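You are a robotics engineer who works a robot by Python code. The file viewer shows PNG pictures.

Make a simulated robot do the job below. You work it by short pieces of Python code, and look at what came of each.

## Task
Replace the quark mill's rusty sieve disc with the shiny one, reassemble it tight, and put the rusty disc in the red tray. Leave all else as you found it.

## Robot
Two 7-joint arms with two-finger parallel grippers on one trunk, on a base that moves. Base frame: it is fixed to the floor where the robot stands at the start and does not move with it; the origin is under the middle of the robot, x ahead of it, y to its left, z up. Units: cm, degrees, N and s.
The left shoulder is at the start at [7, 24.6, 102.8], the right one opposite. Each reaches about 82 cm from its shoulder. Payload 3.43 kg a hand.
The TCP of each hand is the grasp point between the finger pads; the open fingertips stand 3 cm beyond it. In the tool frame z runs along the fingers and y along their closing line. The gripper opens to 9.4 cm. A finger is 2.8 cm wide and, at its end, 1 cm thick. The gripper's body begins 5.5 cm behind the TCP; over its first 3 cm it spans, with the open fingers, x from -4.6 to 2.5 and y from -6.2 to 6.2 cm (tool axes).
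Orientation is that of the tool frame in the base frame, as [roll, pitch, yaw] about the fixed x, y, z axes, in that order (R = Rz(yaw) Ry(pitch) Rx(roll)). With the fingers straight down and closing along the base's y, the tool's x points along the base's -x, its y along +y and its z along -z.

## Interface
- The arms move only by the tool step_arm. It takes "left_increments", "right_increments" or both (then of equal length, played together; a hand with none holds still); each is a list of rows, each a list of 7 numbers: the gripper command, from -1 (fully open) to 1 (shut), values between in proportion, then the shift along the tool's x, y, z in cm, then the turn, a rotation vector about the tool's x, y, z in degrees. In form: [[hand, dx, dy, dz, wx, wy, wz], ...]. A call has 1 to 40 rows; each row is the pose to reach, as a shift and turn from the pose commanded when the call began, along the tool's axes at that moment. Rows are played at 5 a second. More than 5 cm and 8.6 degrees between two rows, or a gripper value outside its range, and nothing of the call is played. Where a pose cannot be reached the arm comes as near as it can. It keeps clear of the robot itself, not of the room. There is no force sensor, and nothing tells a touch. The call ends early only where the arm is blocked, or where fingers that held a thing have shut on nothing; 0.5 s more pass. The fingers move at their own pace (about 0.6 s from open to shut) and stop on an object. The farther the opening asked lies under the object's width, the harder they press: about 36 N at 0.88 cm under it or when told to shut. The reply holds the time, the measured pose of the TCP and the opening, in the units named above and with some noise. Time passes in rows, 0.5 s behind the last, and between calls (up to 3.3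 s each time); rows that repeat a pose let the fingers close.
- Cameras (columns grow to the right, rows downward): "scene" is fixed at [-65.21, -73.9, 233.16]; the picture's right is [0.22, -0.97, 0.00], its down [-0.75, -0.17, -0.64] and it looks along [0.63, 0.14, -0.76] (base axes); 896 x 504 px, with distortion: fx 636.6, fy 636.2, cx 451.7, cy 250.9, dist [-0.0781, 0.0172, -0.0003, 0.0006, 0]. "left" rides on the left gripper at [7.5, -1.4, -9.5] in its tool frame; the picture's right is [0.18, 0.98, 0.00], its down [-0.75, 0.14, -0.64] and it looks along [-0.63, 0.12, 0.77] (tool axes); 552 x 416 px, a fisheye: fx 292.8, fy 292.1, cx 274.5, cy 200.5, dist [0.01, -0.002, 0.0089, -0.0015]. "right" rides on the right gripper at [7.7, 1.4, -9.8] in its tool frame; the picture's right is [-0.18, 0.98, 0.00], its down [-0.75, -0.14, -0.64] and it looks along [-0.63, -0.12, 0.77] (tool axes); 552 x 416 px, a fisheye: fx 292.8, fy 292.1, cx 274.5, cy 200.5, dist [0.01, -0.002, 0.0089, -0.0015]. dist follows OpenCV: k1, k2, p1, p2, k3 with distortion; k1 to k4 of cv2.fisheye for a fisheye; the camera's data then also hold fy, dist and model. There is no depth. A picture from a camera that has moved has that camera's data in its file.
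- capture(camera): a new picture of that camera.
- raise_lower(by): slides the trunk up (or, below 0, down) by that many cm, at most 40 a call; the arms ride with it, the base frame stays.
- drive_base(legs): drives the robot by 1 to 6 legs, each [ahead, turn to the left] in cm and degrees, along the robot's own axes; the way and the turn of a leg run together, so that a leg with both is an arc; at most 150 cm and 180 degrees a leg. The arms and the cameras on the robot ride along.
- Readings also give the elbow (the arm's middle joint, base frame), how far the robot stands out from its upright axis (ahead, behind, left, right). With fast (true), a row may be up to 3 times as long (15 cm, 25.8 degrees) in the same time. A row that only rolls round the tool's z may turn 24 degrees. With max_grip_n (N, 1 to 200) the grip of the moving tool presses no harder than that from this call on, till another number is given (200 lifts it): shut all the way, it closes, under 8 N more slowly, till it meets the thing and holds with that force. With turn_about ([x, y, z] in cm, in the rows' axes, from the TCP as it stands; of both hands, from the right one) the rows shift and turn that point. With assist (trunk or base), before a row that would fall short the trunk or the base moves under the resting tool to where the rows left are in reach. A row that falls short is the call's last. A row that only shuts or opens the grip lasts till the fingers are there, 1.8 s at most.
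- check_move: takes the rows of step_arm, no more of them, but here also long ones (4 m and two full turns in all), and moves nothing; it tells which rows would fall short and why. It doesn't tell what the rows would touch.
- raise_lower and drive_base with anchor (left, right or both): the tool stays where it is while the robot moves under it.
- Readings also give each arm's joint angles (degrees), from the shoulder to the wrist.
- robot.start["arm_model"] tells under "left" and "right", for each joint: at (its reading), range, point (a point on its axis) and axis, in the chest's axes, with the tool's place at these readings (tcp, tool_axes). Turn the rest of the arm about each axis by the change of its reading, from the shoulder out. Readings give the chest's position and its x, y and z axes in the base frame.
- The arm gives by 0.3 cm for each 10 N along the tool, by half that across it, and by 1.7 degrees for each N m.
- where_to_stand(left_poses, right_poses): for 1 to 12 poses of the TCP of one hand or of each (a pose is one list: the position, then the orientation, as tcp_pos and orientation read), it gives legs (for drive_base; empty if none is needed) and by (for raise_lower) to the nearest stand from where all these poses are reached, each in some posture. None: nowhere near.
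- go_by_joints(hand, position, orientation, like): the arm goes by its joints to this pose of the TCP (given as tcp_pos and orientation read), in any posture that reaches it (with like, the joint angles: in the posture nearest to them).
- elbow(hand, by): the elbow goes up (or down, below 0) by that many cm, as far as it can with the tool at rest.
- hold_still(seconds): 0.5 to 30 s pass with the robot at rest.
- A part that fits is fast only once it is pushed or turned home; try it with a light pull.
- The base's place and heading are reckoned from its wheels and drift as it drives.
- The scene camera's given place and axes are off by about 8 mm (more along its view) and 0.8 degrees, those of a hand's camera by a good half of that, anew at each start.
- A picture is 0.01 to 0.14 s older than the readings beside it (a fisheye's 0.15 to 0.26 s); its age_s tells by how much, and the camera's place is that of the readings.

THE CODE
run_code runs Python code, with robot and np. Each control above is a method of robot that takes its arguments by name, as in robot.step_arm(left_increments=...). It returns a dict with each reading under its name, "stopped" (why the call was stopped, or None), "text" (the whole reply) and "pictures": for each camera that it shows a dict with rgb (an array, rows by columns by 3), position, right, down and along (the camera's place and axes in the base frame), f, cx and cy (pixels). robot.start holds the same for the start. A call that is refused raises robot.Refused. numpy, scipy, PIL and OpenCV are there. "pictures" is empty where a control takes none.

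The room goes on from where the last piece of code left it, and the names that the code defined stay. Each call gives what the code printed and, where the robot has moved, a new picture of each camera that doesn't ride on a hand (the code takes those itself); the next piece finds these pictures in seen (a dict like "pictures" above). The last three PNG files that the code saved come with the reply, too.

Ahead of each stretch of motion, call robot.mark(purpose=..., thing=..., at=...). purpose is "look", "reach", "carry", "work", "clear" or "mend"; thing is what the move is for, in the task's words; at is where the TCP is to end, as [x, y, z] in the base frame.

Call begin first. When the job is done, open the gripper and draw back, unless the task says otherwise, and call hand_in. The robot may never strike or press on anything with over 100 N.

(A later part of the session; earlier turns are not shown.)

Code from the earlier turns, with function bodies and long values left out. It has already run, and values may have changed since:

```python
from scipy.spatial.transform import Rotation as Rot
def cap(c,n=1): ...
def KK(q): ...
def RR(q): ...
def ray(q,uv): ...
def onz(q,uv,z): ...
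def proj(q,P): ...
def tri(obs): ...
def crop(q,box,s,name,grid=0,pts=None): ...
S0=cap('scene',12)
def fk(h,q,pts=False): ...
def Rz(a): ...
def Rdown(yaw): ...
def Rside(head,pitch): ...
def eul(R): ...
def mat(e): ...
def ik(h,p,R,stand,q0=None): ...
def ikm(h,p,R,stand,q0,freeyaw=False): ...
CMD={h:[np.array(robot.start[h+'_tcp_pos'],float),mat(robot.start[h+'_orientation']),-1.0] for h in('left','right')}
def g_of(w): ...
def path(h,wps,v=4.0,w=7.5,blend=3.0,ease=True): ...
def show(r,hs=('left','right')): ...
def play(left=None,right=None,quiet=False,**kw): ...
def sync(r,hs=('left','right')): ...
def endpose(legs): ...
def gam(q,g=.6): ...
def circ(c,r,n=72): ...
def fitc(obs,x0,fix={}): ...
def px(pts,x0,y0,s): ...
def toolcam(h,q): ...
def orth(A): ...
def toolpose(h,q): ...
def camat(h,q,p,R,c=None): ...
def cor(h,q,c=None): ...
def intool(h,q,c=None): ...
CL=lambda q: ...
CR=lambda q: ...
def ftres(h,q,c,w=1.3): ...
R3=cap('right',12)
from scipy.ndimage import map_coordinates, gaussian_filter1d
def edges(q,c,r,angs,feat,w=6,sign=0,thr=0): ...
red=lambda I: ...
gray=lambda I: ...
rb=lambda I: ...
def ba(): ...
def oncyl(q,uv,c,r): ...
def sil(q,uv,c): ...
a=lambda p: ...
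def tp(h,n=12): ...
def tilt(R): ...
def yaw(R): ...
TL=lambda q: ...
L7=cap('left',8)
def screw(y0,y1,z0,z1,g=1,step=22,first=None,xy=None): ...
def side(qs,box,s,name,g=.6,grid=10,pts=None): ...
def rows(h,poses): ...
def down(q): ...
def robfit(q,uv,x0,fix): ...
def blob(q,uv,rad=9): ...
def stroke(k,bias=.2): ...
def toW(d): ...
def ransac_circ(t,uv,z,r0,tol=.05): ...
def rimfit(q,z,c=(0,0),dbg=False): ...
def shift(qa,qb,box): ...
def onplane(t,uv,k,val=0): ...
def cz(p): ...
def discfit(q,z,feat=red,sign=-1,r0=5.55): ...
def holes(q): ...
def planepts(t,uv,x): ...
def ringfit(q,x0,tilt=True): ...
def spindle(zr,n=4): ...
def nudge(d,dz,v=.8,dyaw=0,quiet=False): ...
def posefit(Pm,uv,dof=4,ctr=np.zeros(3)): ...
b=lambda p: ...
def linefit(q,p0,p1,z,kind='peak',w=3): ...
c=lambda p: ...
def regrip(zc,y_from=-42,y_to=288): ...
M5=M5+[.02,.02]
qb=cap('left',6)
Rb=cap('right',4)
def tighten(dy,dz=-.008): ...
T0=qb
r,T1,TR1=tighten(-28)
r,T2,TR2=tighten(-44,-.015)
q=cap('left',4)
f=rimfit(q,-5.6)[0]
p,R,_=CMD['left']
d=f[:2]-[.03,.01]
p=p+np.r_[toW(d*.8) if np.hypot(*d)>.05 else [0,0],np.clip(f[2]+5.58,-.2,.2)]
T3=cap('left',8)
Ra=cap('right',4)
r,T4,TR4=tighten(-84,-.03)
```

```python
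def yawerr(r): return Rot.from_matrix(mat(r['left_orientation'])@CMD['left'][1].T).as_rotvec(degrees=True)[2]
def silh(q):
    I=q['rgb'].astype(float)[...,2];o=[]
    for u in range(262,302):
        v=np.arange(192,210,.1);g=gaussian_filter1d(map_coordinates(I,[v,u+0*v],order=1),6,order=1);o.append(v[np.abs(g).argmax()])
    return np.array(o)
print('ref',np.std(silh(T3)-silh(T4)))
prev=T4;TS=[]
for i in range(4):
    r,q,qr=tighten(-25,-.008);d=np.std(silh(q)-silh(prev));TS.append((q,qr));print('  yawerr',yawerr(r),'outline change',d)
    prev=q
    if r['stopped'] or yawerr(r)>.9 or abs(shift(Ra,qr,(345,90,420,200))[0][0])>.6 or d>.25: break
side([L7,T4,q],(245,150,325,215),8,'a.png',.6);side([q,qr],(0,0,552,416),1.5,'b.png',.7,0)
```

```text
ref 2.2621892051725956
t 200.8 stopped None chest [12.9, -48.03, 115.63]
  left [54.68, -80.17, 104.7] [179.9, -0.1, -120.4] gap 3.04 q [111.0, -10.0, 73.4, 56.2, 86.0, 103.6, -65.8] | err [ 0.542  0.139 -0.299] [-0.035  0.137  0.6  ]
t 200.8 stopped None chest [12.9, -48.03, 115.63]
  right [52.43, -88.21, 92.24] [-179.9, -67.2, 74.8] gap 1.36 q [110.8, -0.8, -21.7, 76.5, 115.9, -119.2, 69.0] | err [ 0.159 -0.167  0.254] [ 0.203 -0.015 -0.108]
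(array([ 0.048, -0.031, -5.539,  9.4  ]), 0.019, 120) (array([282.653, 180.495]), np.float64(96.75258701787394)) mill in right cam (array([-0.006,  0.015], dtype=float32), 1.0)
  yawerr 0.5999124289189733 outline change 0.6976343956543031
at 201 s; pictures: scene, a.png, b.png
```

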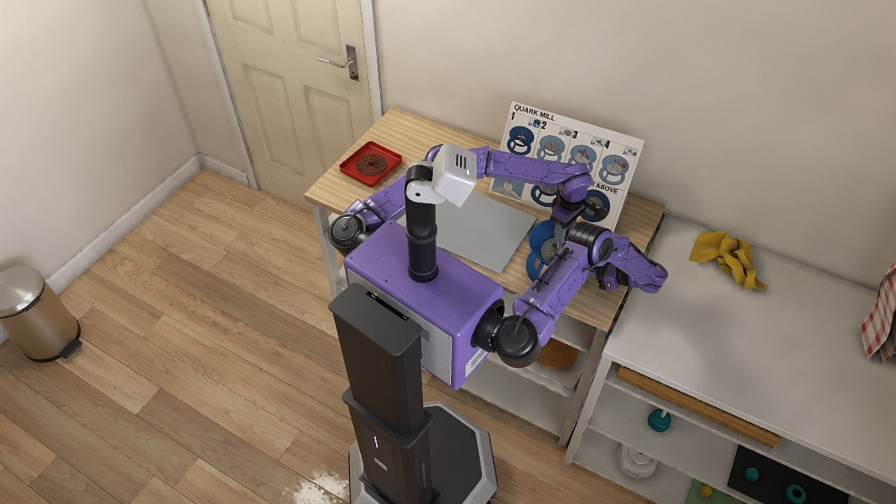

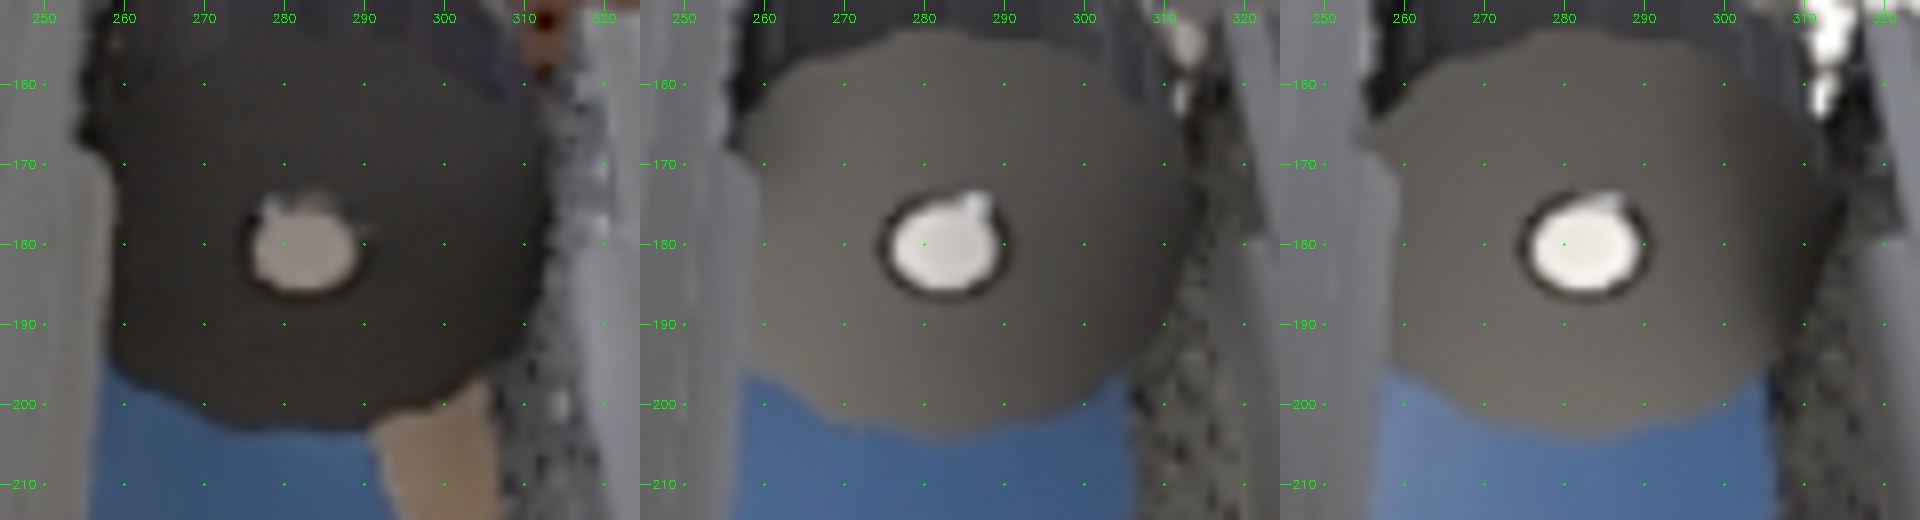

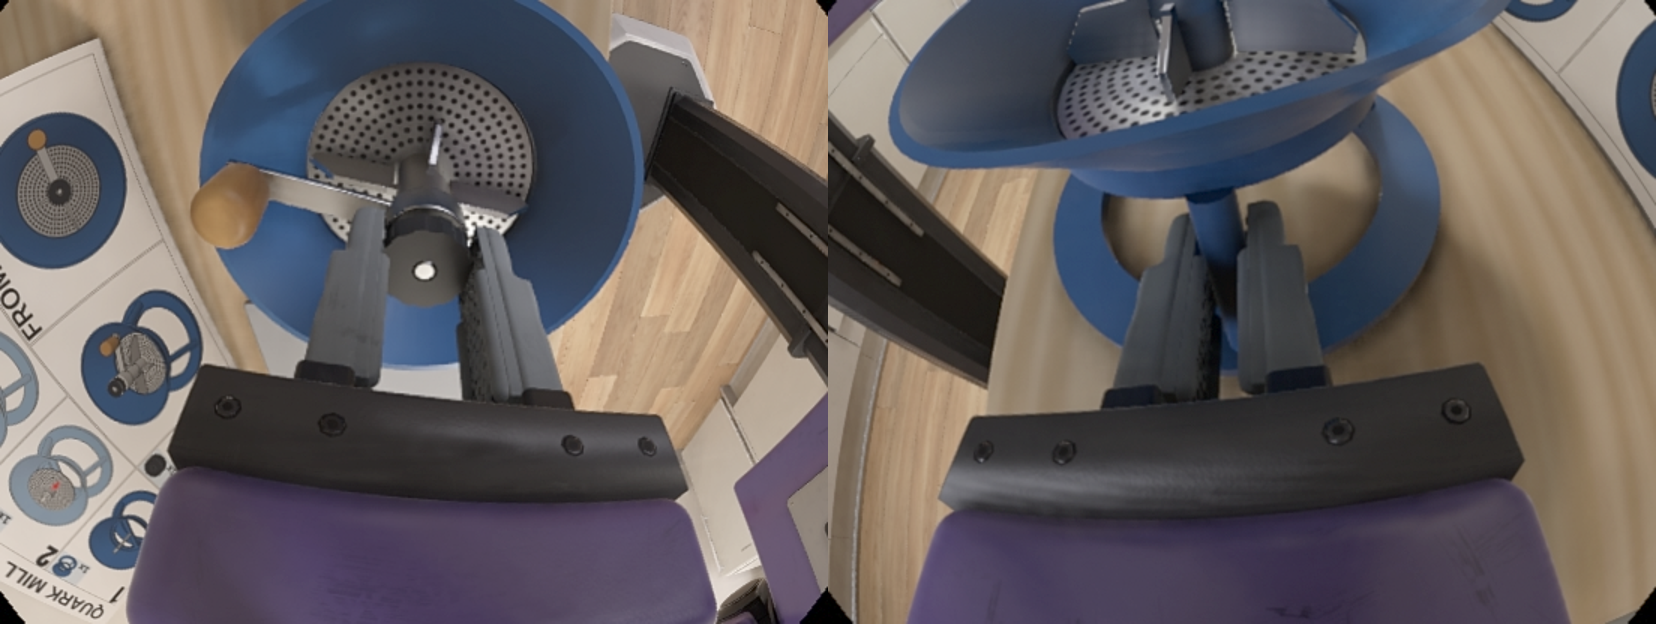

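```python
T5=q
r,T6,TR6=tighten(-28,-.008);print(yawerr(r))
side([L7,T5,T6],(245,150,325,215),8,'a.png',.6);side([T6,TR6],(0,0,552,416),1.5,'b.png',.7,0)
```

```text
t 202.2 stopped None chest [12.89, -48.08, 115.63]
  left [54.72, -80.22, 104.69] [179.9, 0.1, -148.3] gap 3.04 q [111.1, -10.2, 73.1, 56.0, 86.2, 103.6, -93.7] | err [ 0.582  0.089 -0.301] [ 0.137 -0.033  0.7  ]
t 202.2 stopped None chest [12.89, -48.08, 115.63]
  right [52.43, -88.21, 92.24] [-179.9, -67.2, 74.8] gap 1.36 q [110.8, -0.9, -21.7, 76.5, 115.9, -119.2, 69.0] | err [ 0.159 -0.167  0.254] [ 0.203 -0.015 -0.108]
(array([ 0.013, -0.031, -5.529,  9.4  ]), 0.018, 139) (array([282.575, 180.055]), np.float64(107.33395176252318)) mill in right cam (array([0.033, 0.007], dtype=float32), 1.0)
0.700086911073975
at 202 s; pictures: scene, a.png, b.png
```

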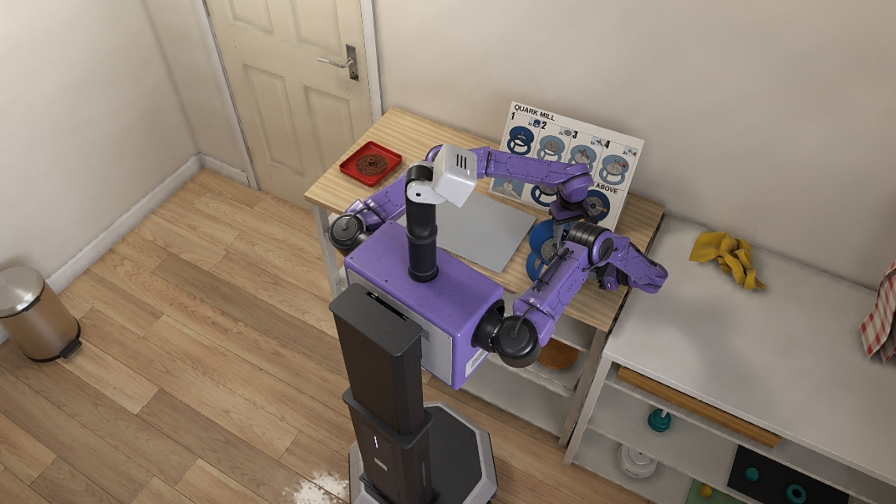

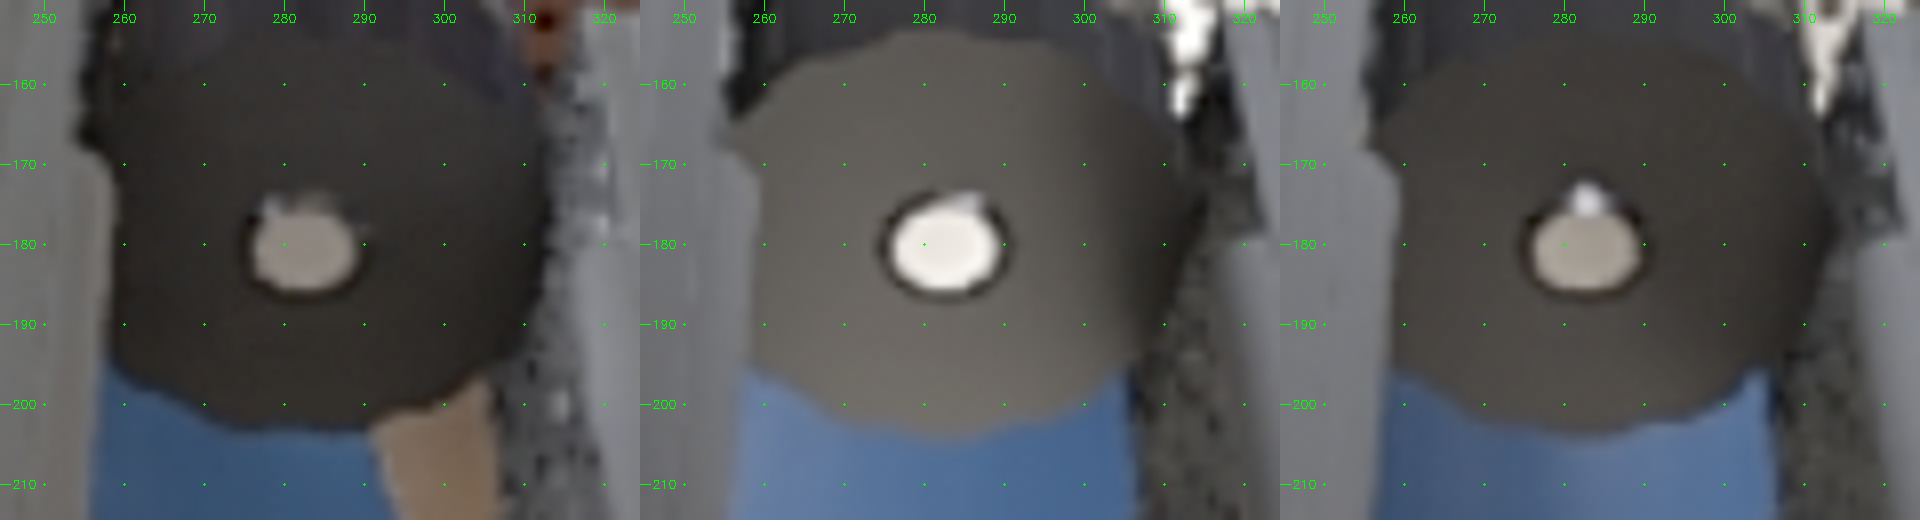

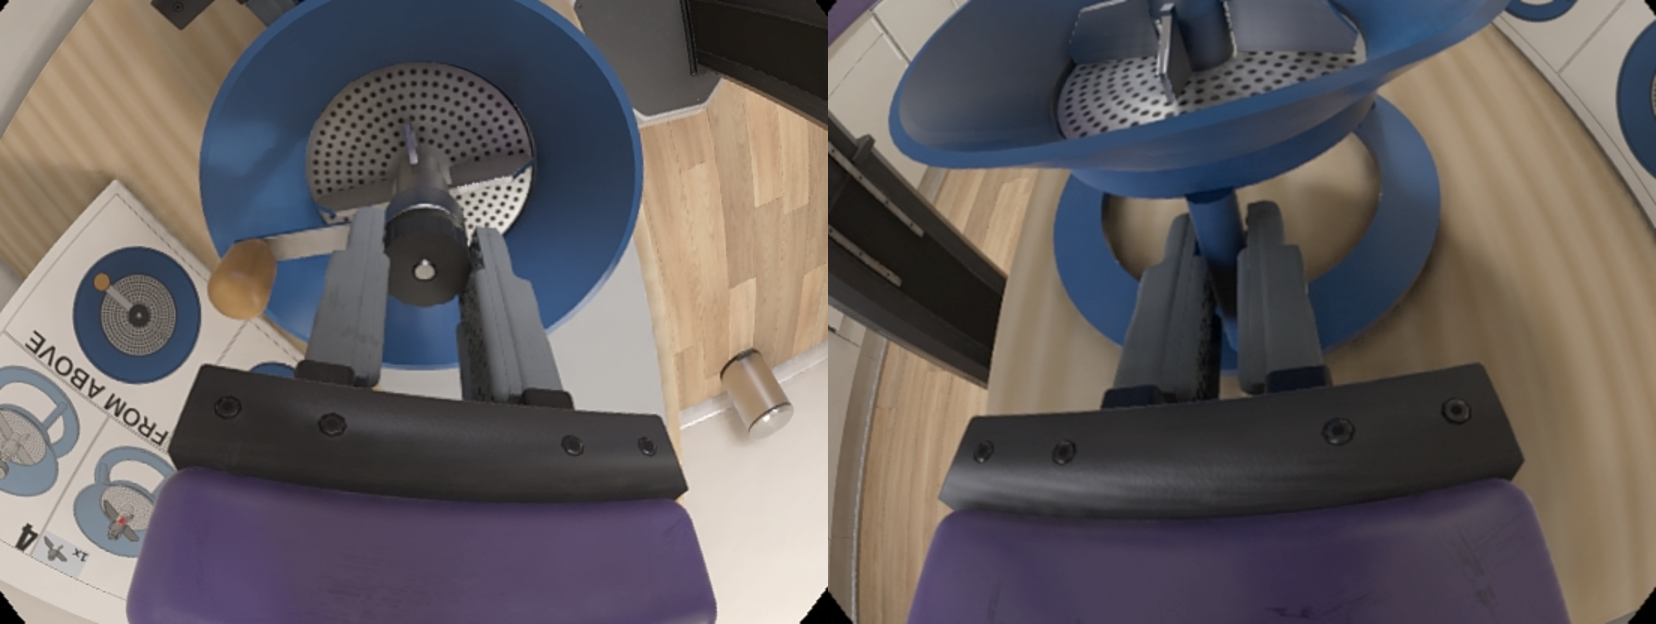

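```python
r,T7,TR7=tighten(-15,-.004);print(yawerr(r))
side([T5,T6,T7],(245,150,325,215),8,'a.png',.6);side([T7,TR7],(0,0,552,416),1.5,'b.png',.7,0)
```

```text
t 203.2 stopped None chest [12.84, -48.26, 115.78]
  left [54.7, -80.31, 104.78] [179.9, 0.2, -162.7] gap 3.04 q [111.2, -10.2, 73.0, 56.1, 86.2, 103.4, -108.1] | err [ 0.562 -0.001 -0.207] [ 0.153 -0.163  1.3  ]
t 203.2 stopped None chest [12.84, -48.26, 115.78]
  right [52.43, -88.21, 92.24] [-179.9, -67.3, 74.8] gap 1.36 q [110.8, -0.9, -21.7, 76.5, 115.9, -119.1, 69.0] | err [ 0.159 -0.167  0.254] [ 0.3   -0.041 -0.108]
(array([-0.021, -0.029, -5.529,  9.4  ]), 0.018, 139) (array([282.495, 179.935]), np.float64(108.76540755467195)) mill in right cam (array([0.043, 0.01 ], dtype=float32), 0.999)
1.300172882886794
at 203 s; pictures: scene, a.png, b.png
```

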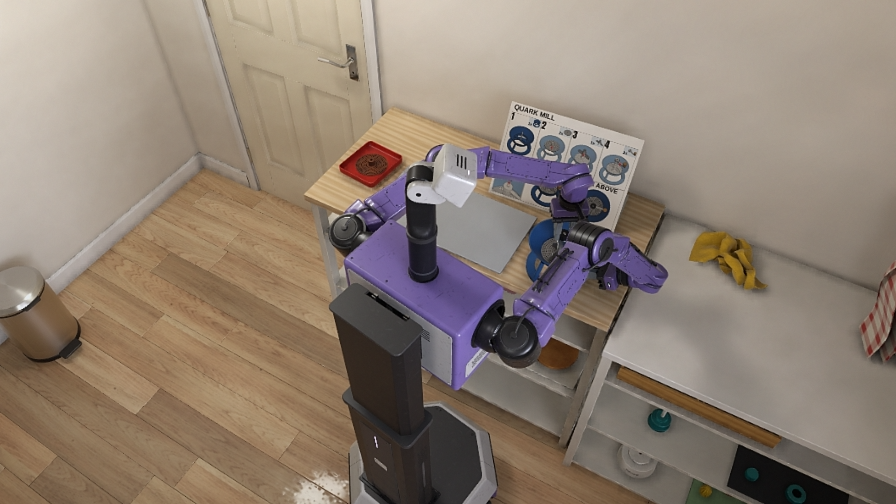

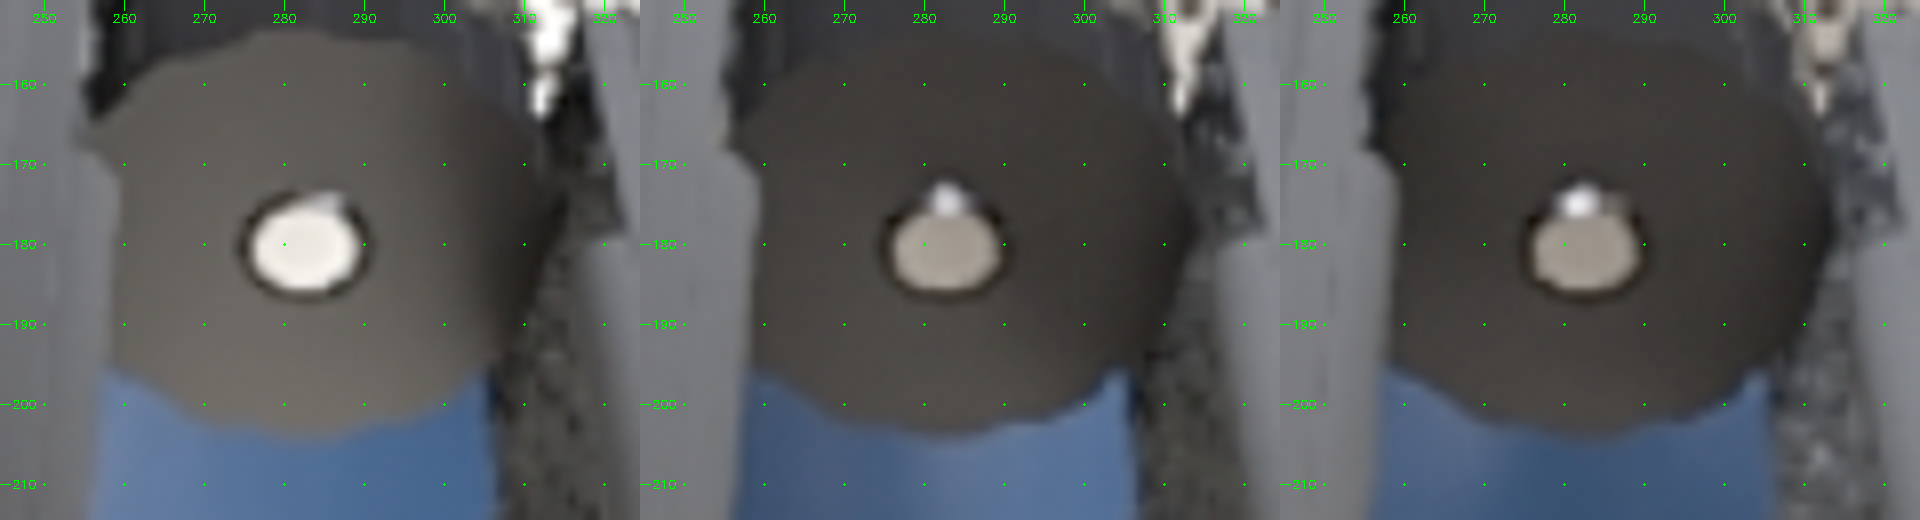

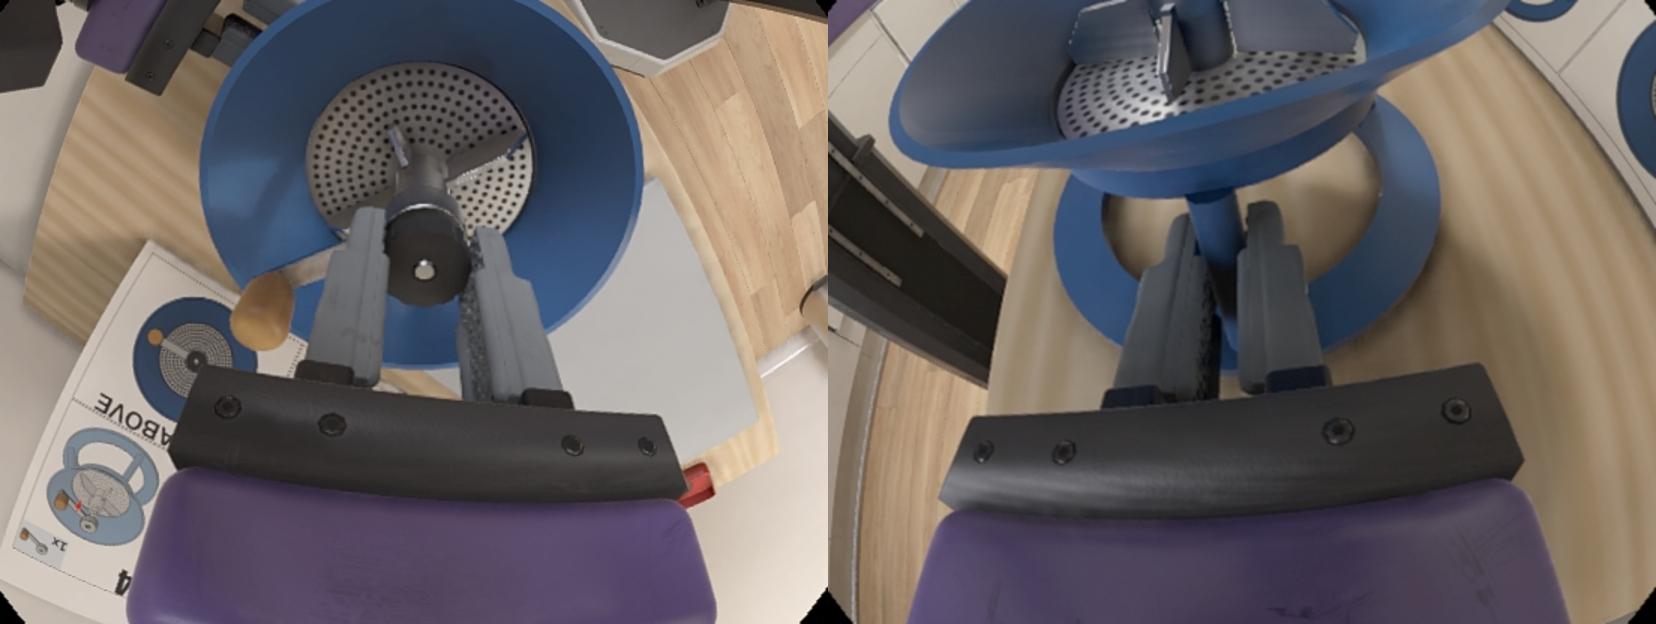

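```python
r,T8,TR8=tighten(-12,-.003);print(yawerr(r))
side([T6,T7,T8],(245,150,325,215),8,'a.png',.6);side([T8,TR8],(0,0,552,416),1.5,'b.png',.7,0)
```

```text
t 204.1 stopped None chest [12.82, -48.26, 115.77]
  left [54.39, -80.31, 104.86] [180.0, 0.2, -175.1] gap 3.09 q [111.3, -10.1, 73.2, 56.6, 86.4, 103.1, -119.9] | err [ 0.252 -0.001 -0.124] [ 0.016 -0.199  0.9  ]
t 204.1 stopped None chest [12.82, -48.26, 115.77]
  right [52.43, -88.21, 92.24] [-179.8, -67.3, 74.8] gap 1.36 q [110.8, -0.9, -21.7, 76.4, 115.9, -119.2, 69.1] | err [ 0.159 -0.167  0.254] [ 0.31  -0.003 -0.016]
(array([ 0.222, -0.003, -5.531,  9.4  ]), 0.02, 137) (array([281.93 , 182.864]), np.float64(91.13907284768212)) mill in right cam (array([ 0.076, -0.02 ], dtype=float32), 0.999)
0.8999990861400449
at 204 s; pictures: scene, a.png, b.png
```

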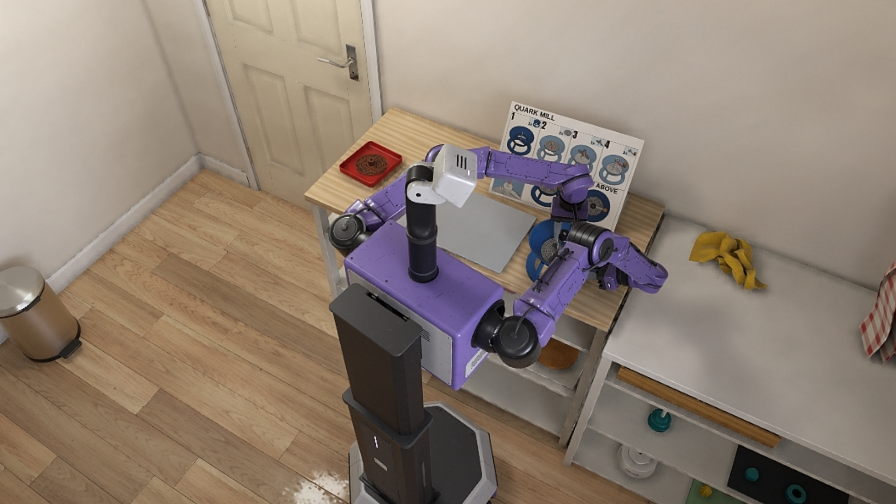

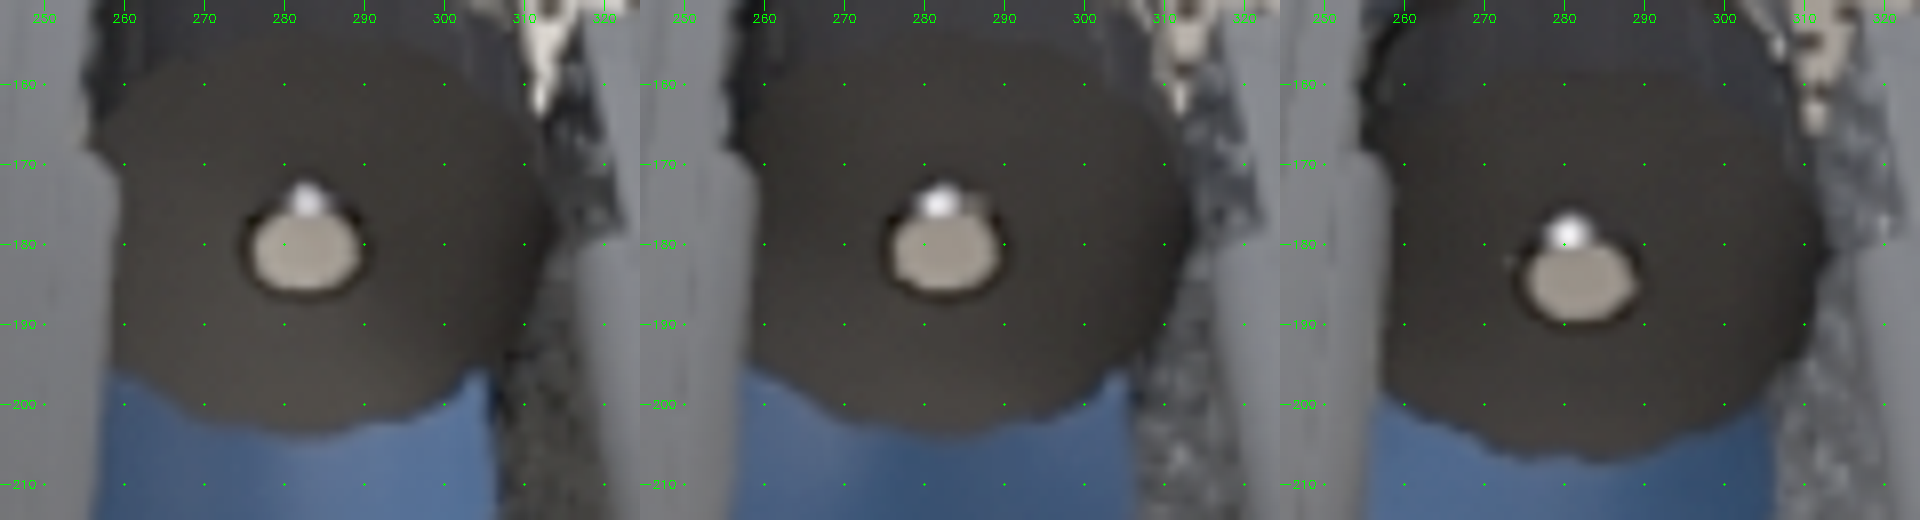

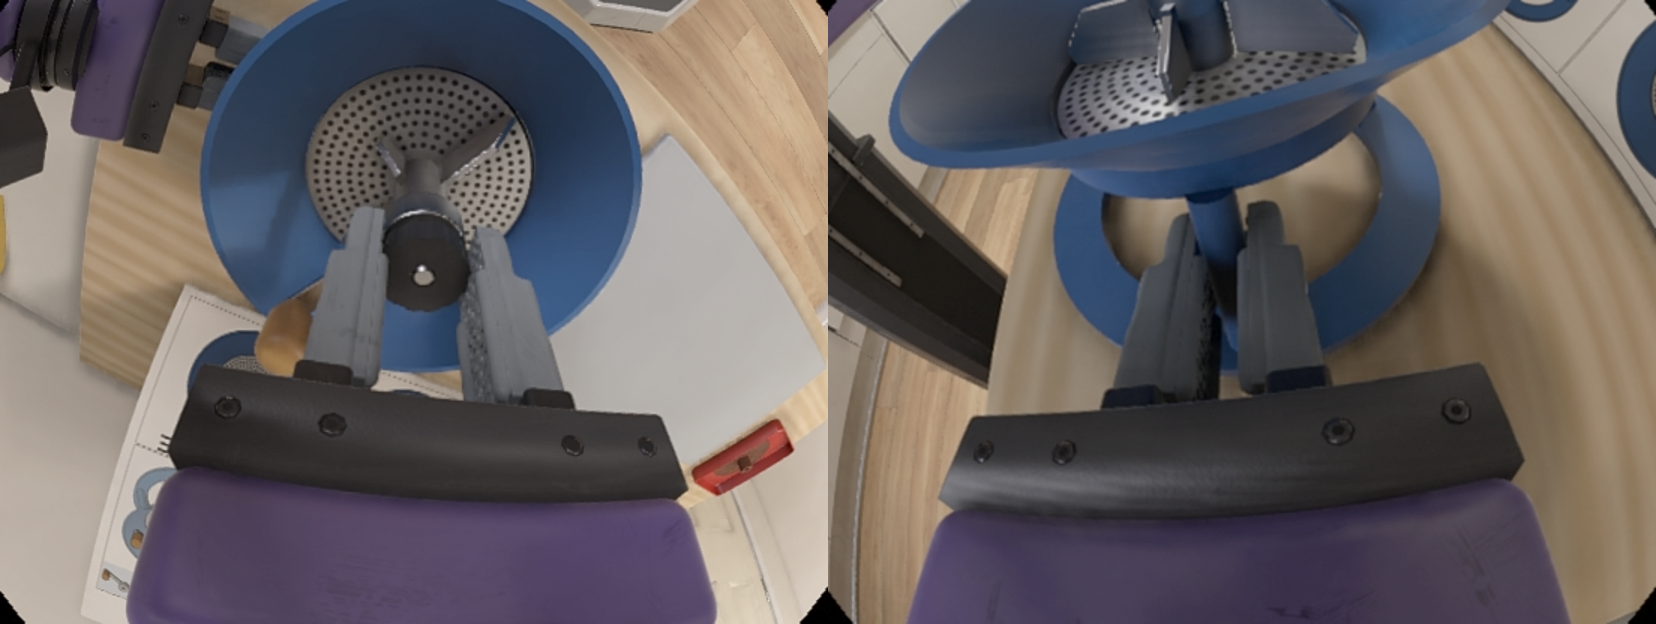

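```python
p,R,g=CMD['left']
robot.mark(purpose='work',thing='quark mill nut: light pull to check',at=(p+[0,0,.3]).tolist())
r=play(left=[(p+[0,0,.15],R,1),(p+[0,0,.3],R,1)])
T9=cap('left',6);print(rimfit(T8,-5.5),rimfit(T9,-5.5),shift(T8,T9,(266,170,300,212)))
side([T8,T9],(245,150,325,215),8,'a.png',.6)
```

```text
t 204.8 stopped None chest [12.87, -48.27, 115.77]
  left [54.38, -80.3, 104.86] [-179.9, 0.2, -175.4] gap 3.09 q [111.4, -10.0, 73.2, 56.9, 86.4, 103.0, -120.1] | err [ 0.242  0.009 -0.424] [-0.085 -0.207  0.6  ]
(array([ 0.222, -0.003, -5.53 ,  9.4  ]), 0.02, 137) (array([ 0.27 , -0.005, -5.527,  9.4  ]), 0.018, 131) (array([-0.424,  0.468], dtype=float32), 0.977)
at 205 s; pictures: scene, a.png
```

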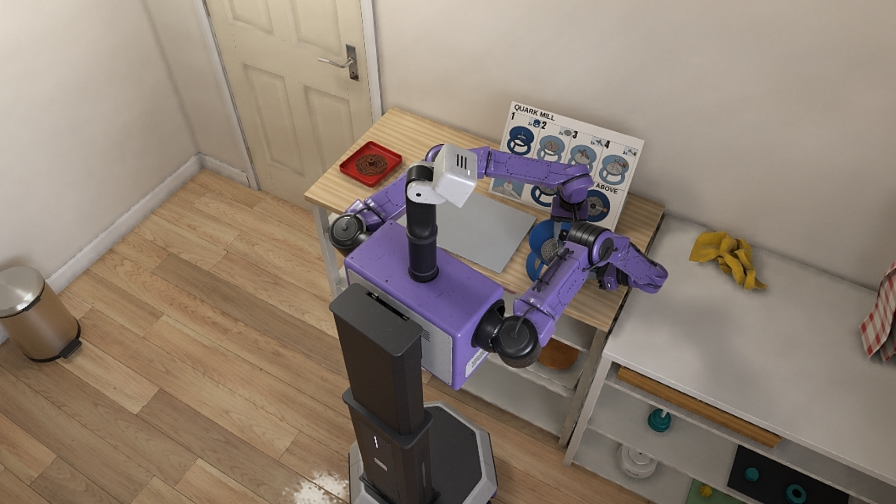

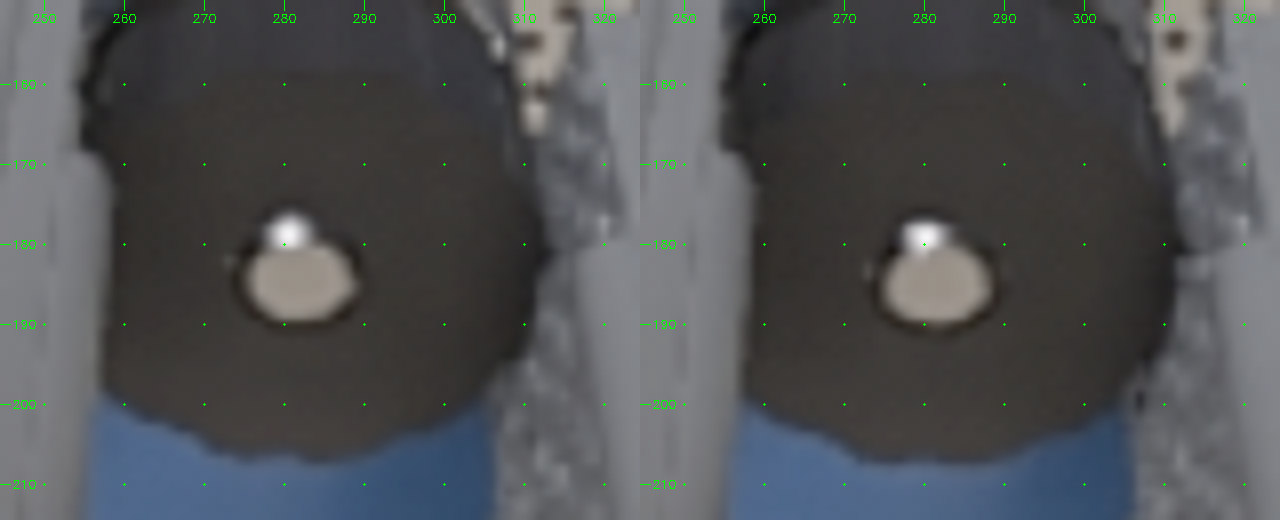

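```python
robot.mark(purpose='clear',thing='quark mill',at=[46,-70,122])
pl,Rl,_=CMD['left'];pr,Rr,_=CMD['right']
r=play(left=[(pl,Rl,g_of(5))]*2,right=[(pr,Rr,1),(pr,Rr,g_of(3.8))])
a_=path('left',[(pl+[0,0,7],None,None),([46,-70,122],Rdown(-15),-1)],v=2.5,blend=4)
b_=path('right',[(pr-8*Rr[:,2],None,None),([46,-100,104],Rside(72,18),-1)],v=2.2,blend=3)
print(robot.check_move(left_increments=rows('left',a_))['text'],robot.check_move(right_increments=rows('right',b_))['text'])
r=play(left=a_,right=b_)
LF=cap('left',8);RF=cap('right',8);SF=cap('scene',6)
side([LF,RF],(0,0,552,416),1.7,'a.png',.8,0)
side([S0,SF],(300,90,680,340),2.5,'b.png',1,0)
side([R3,RF],(220,0,420,150),4.7,'c.png',.7,0)
```

```text
t 205.9 stopped None chest [12.84, -48.19, 115.74]
  left [54.16, -80.4, 105.08] [-179.9, 0.2, -176.0] gap 4.95 q [111.6, -10.1, 73.3, 56.7, 86.5, 103.3, -120.8] | err [ 0.022 -0.091 -0.204] [-0.086 -0.206 -0.   ]
  right [52.32, -88.16, 92.23] [179.2, -67.5, 75.7] gap 3.78 q [110.7, -0.8, -21.6, 76.7, 116.0, -119.2, 68.5] | err [ 0.049 -0.117  0.244] [ 0.405 -0.426 -0.038]
every row is in reach every row is in reach
t 208.8 stopped None chest [12.83, -48.2, 115.79]
  left [46.4, -70.13, 121.69] [-179.8, 0.2, 165.1] gap 9.25 q [133.7, 7.7, 82.8, 82.3, 93.7, 117.0, -135.3] | err [ 0.4  -0.13 -0.31] [-0.245 -0.142  0.1  ]
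  right [46.15, -100.25, 104.28] [179.1, -72.2, 72.8] gap 9.39 q [124.1, 20.3, -21.4, 70.4, 109.8, -137.3, 90.4] | err [ 0.15 -0.25  0.28] [ 0.107 -0.324 -0.056]
at 209 s; pictures: scene, a.png, b.png, c.png
```

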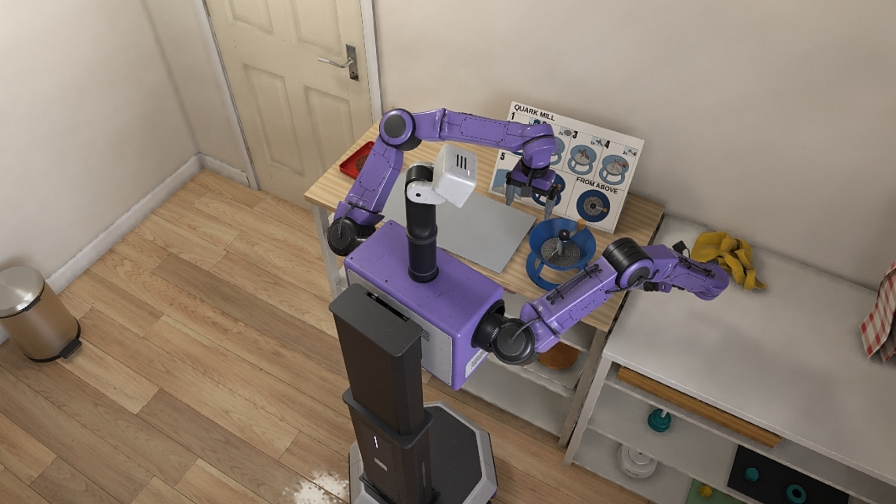

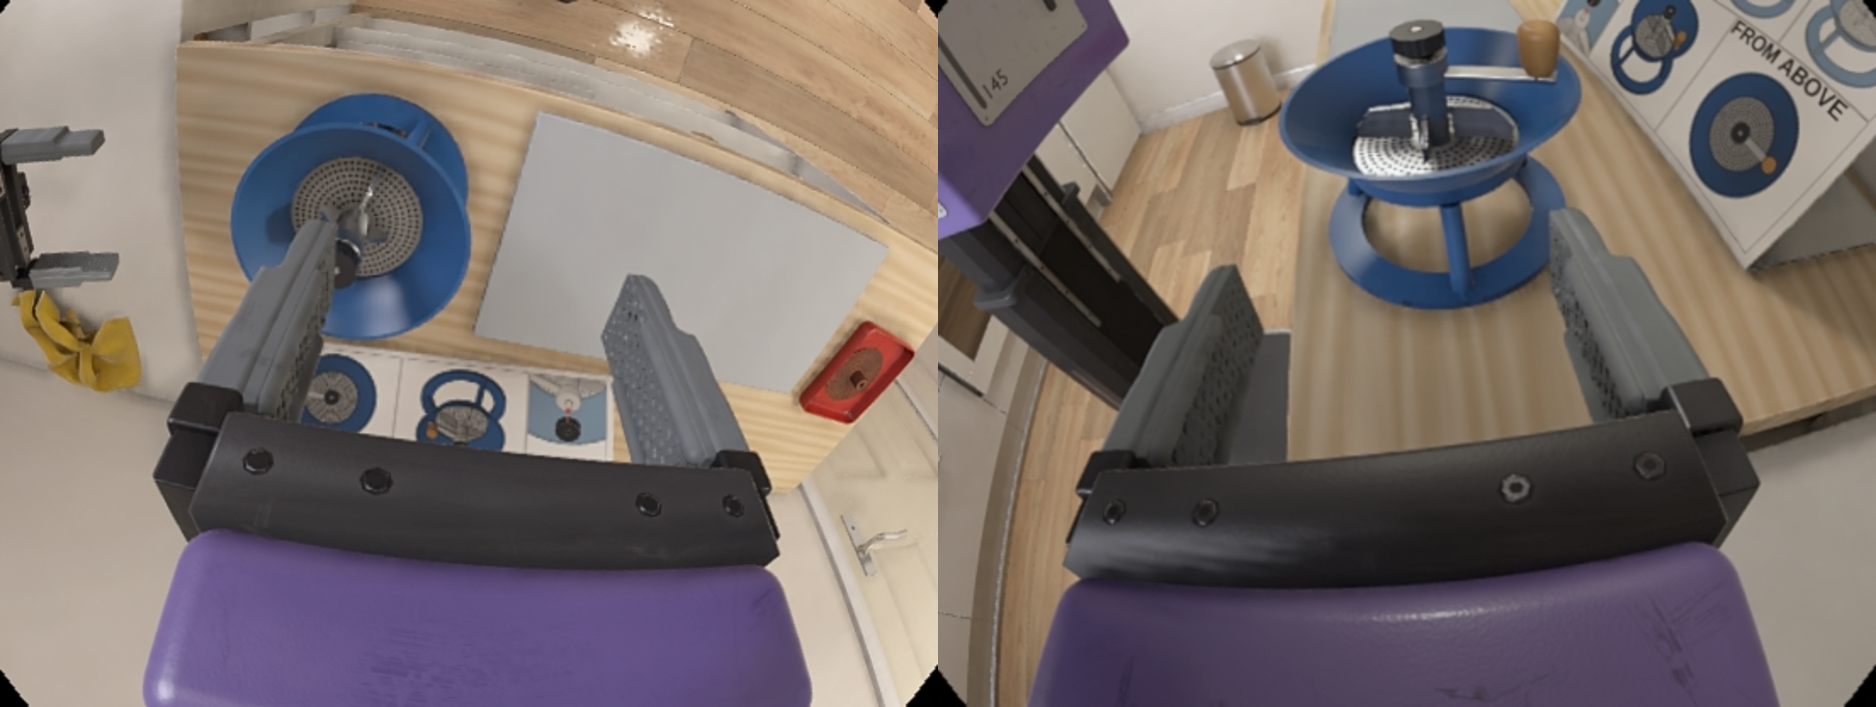

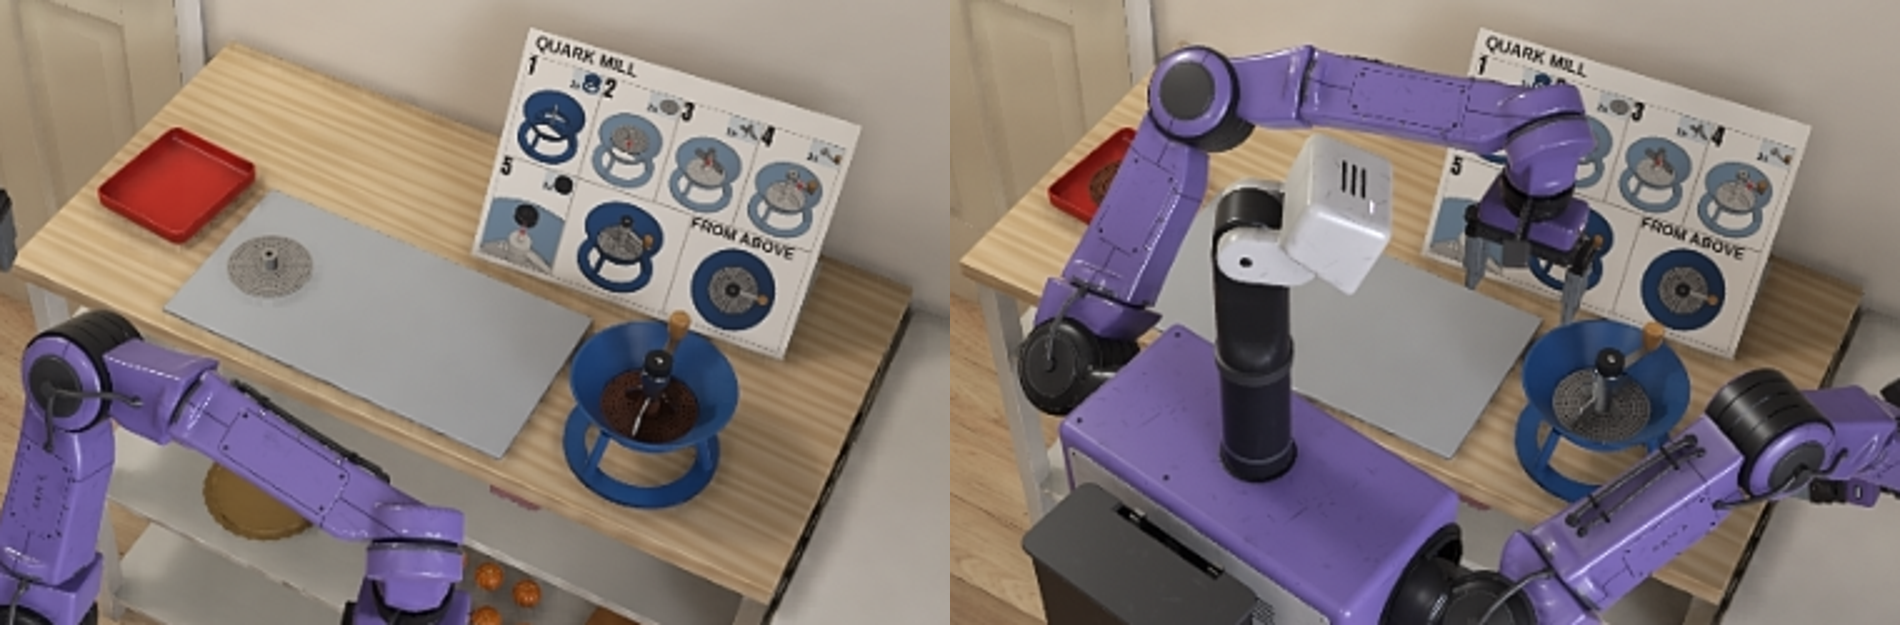

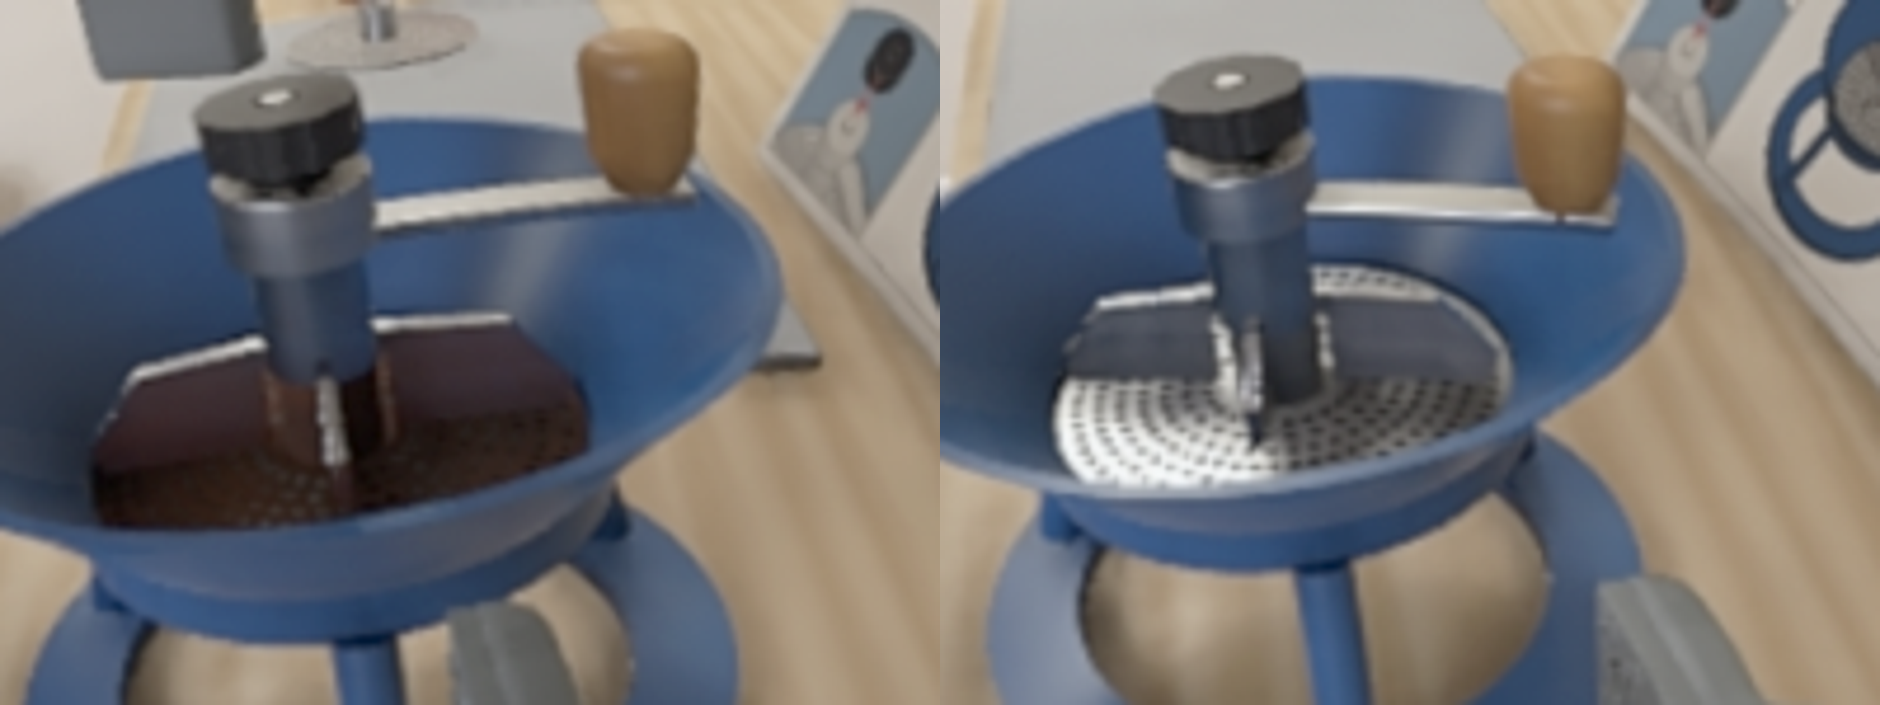

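Request:
hand_in()

```text
Handed in.
```

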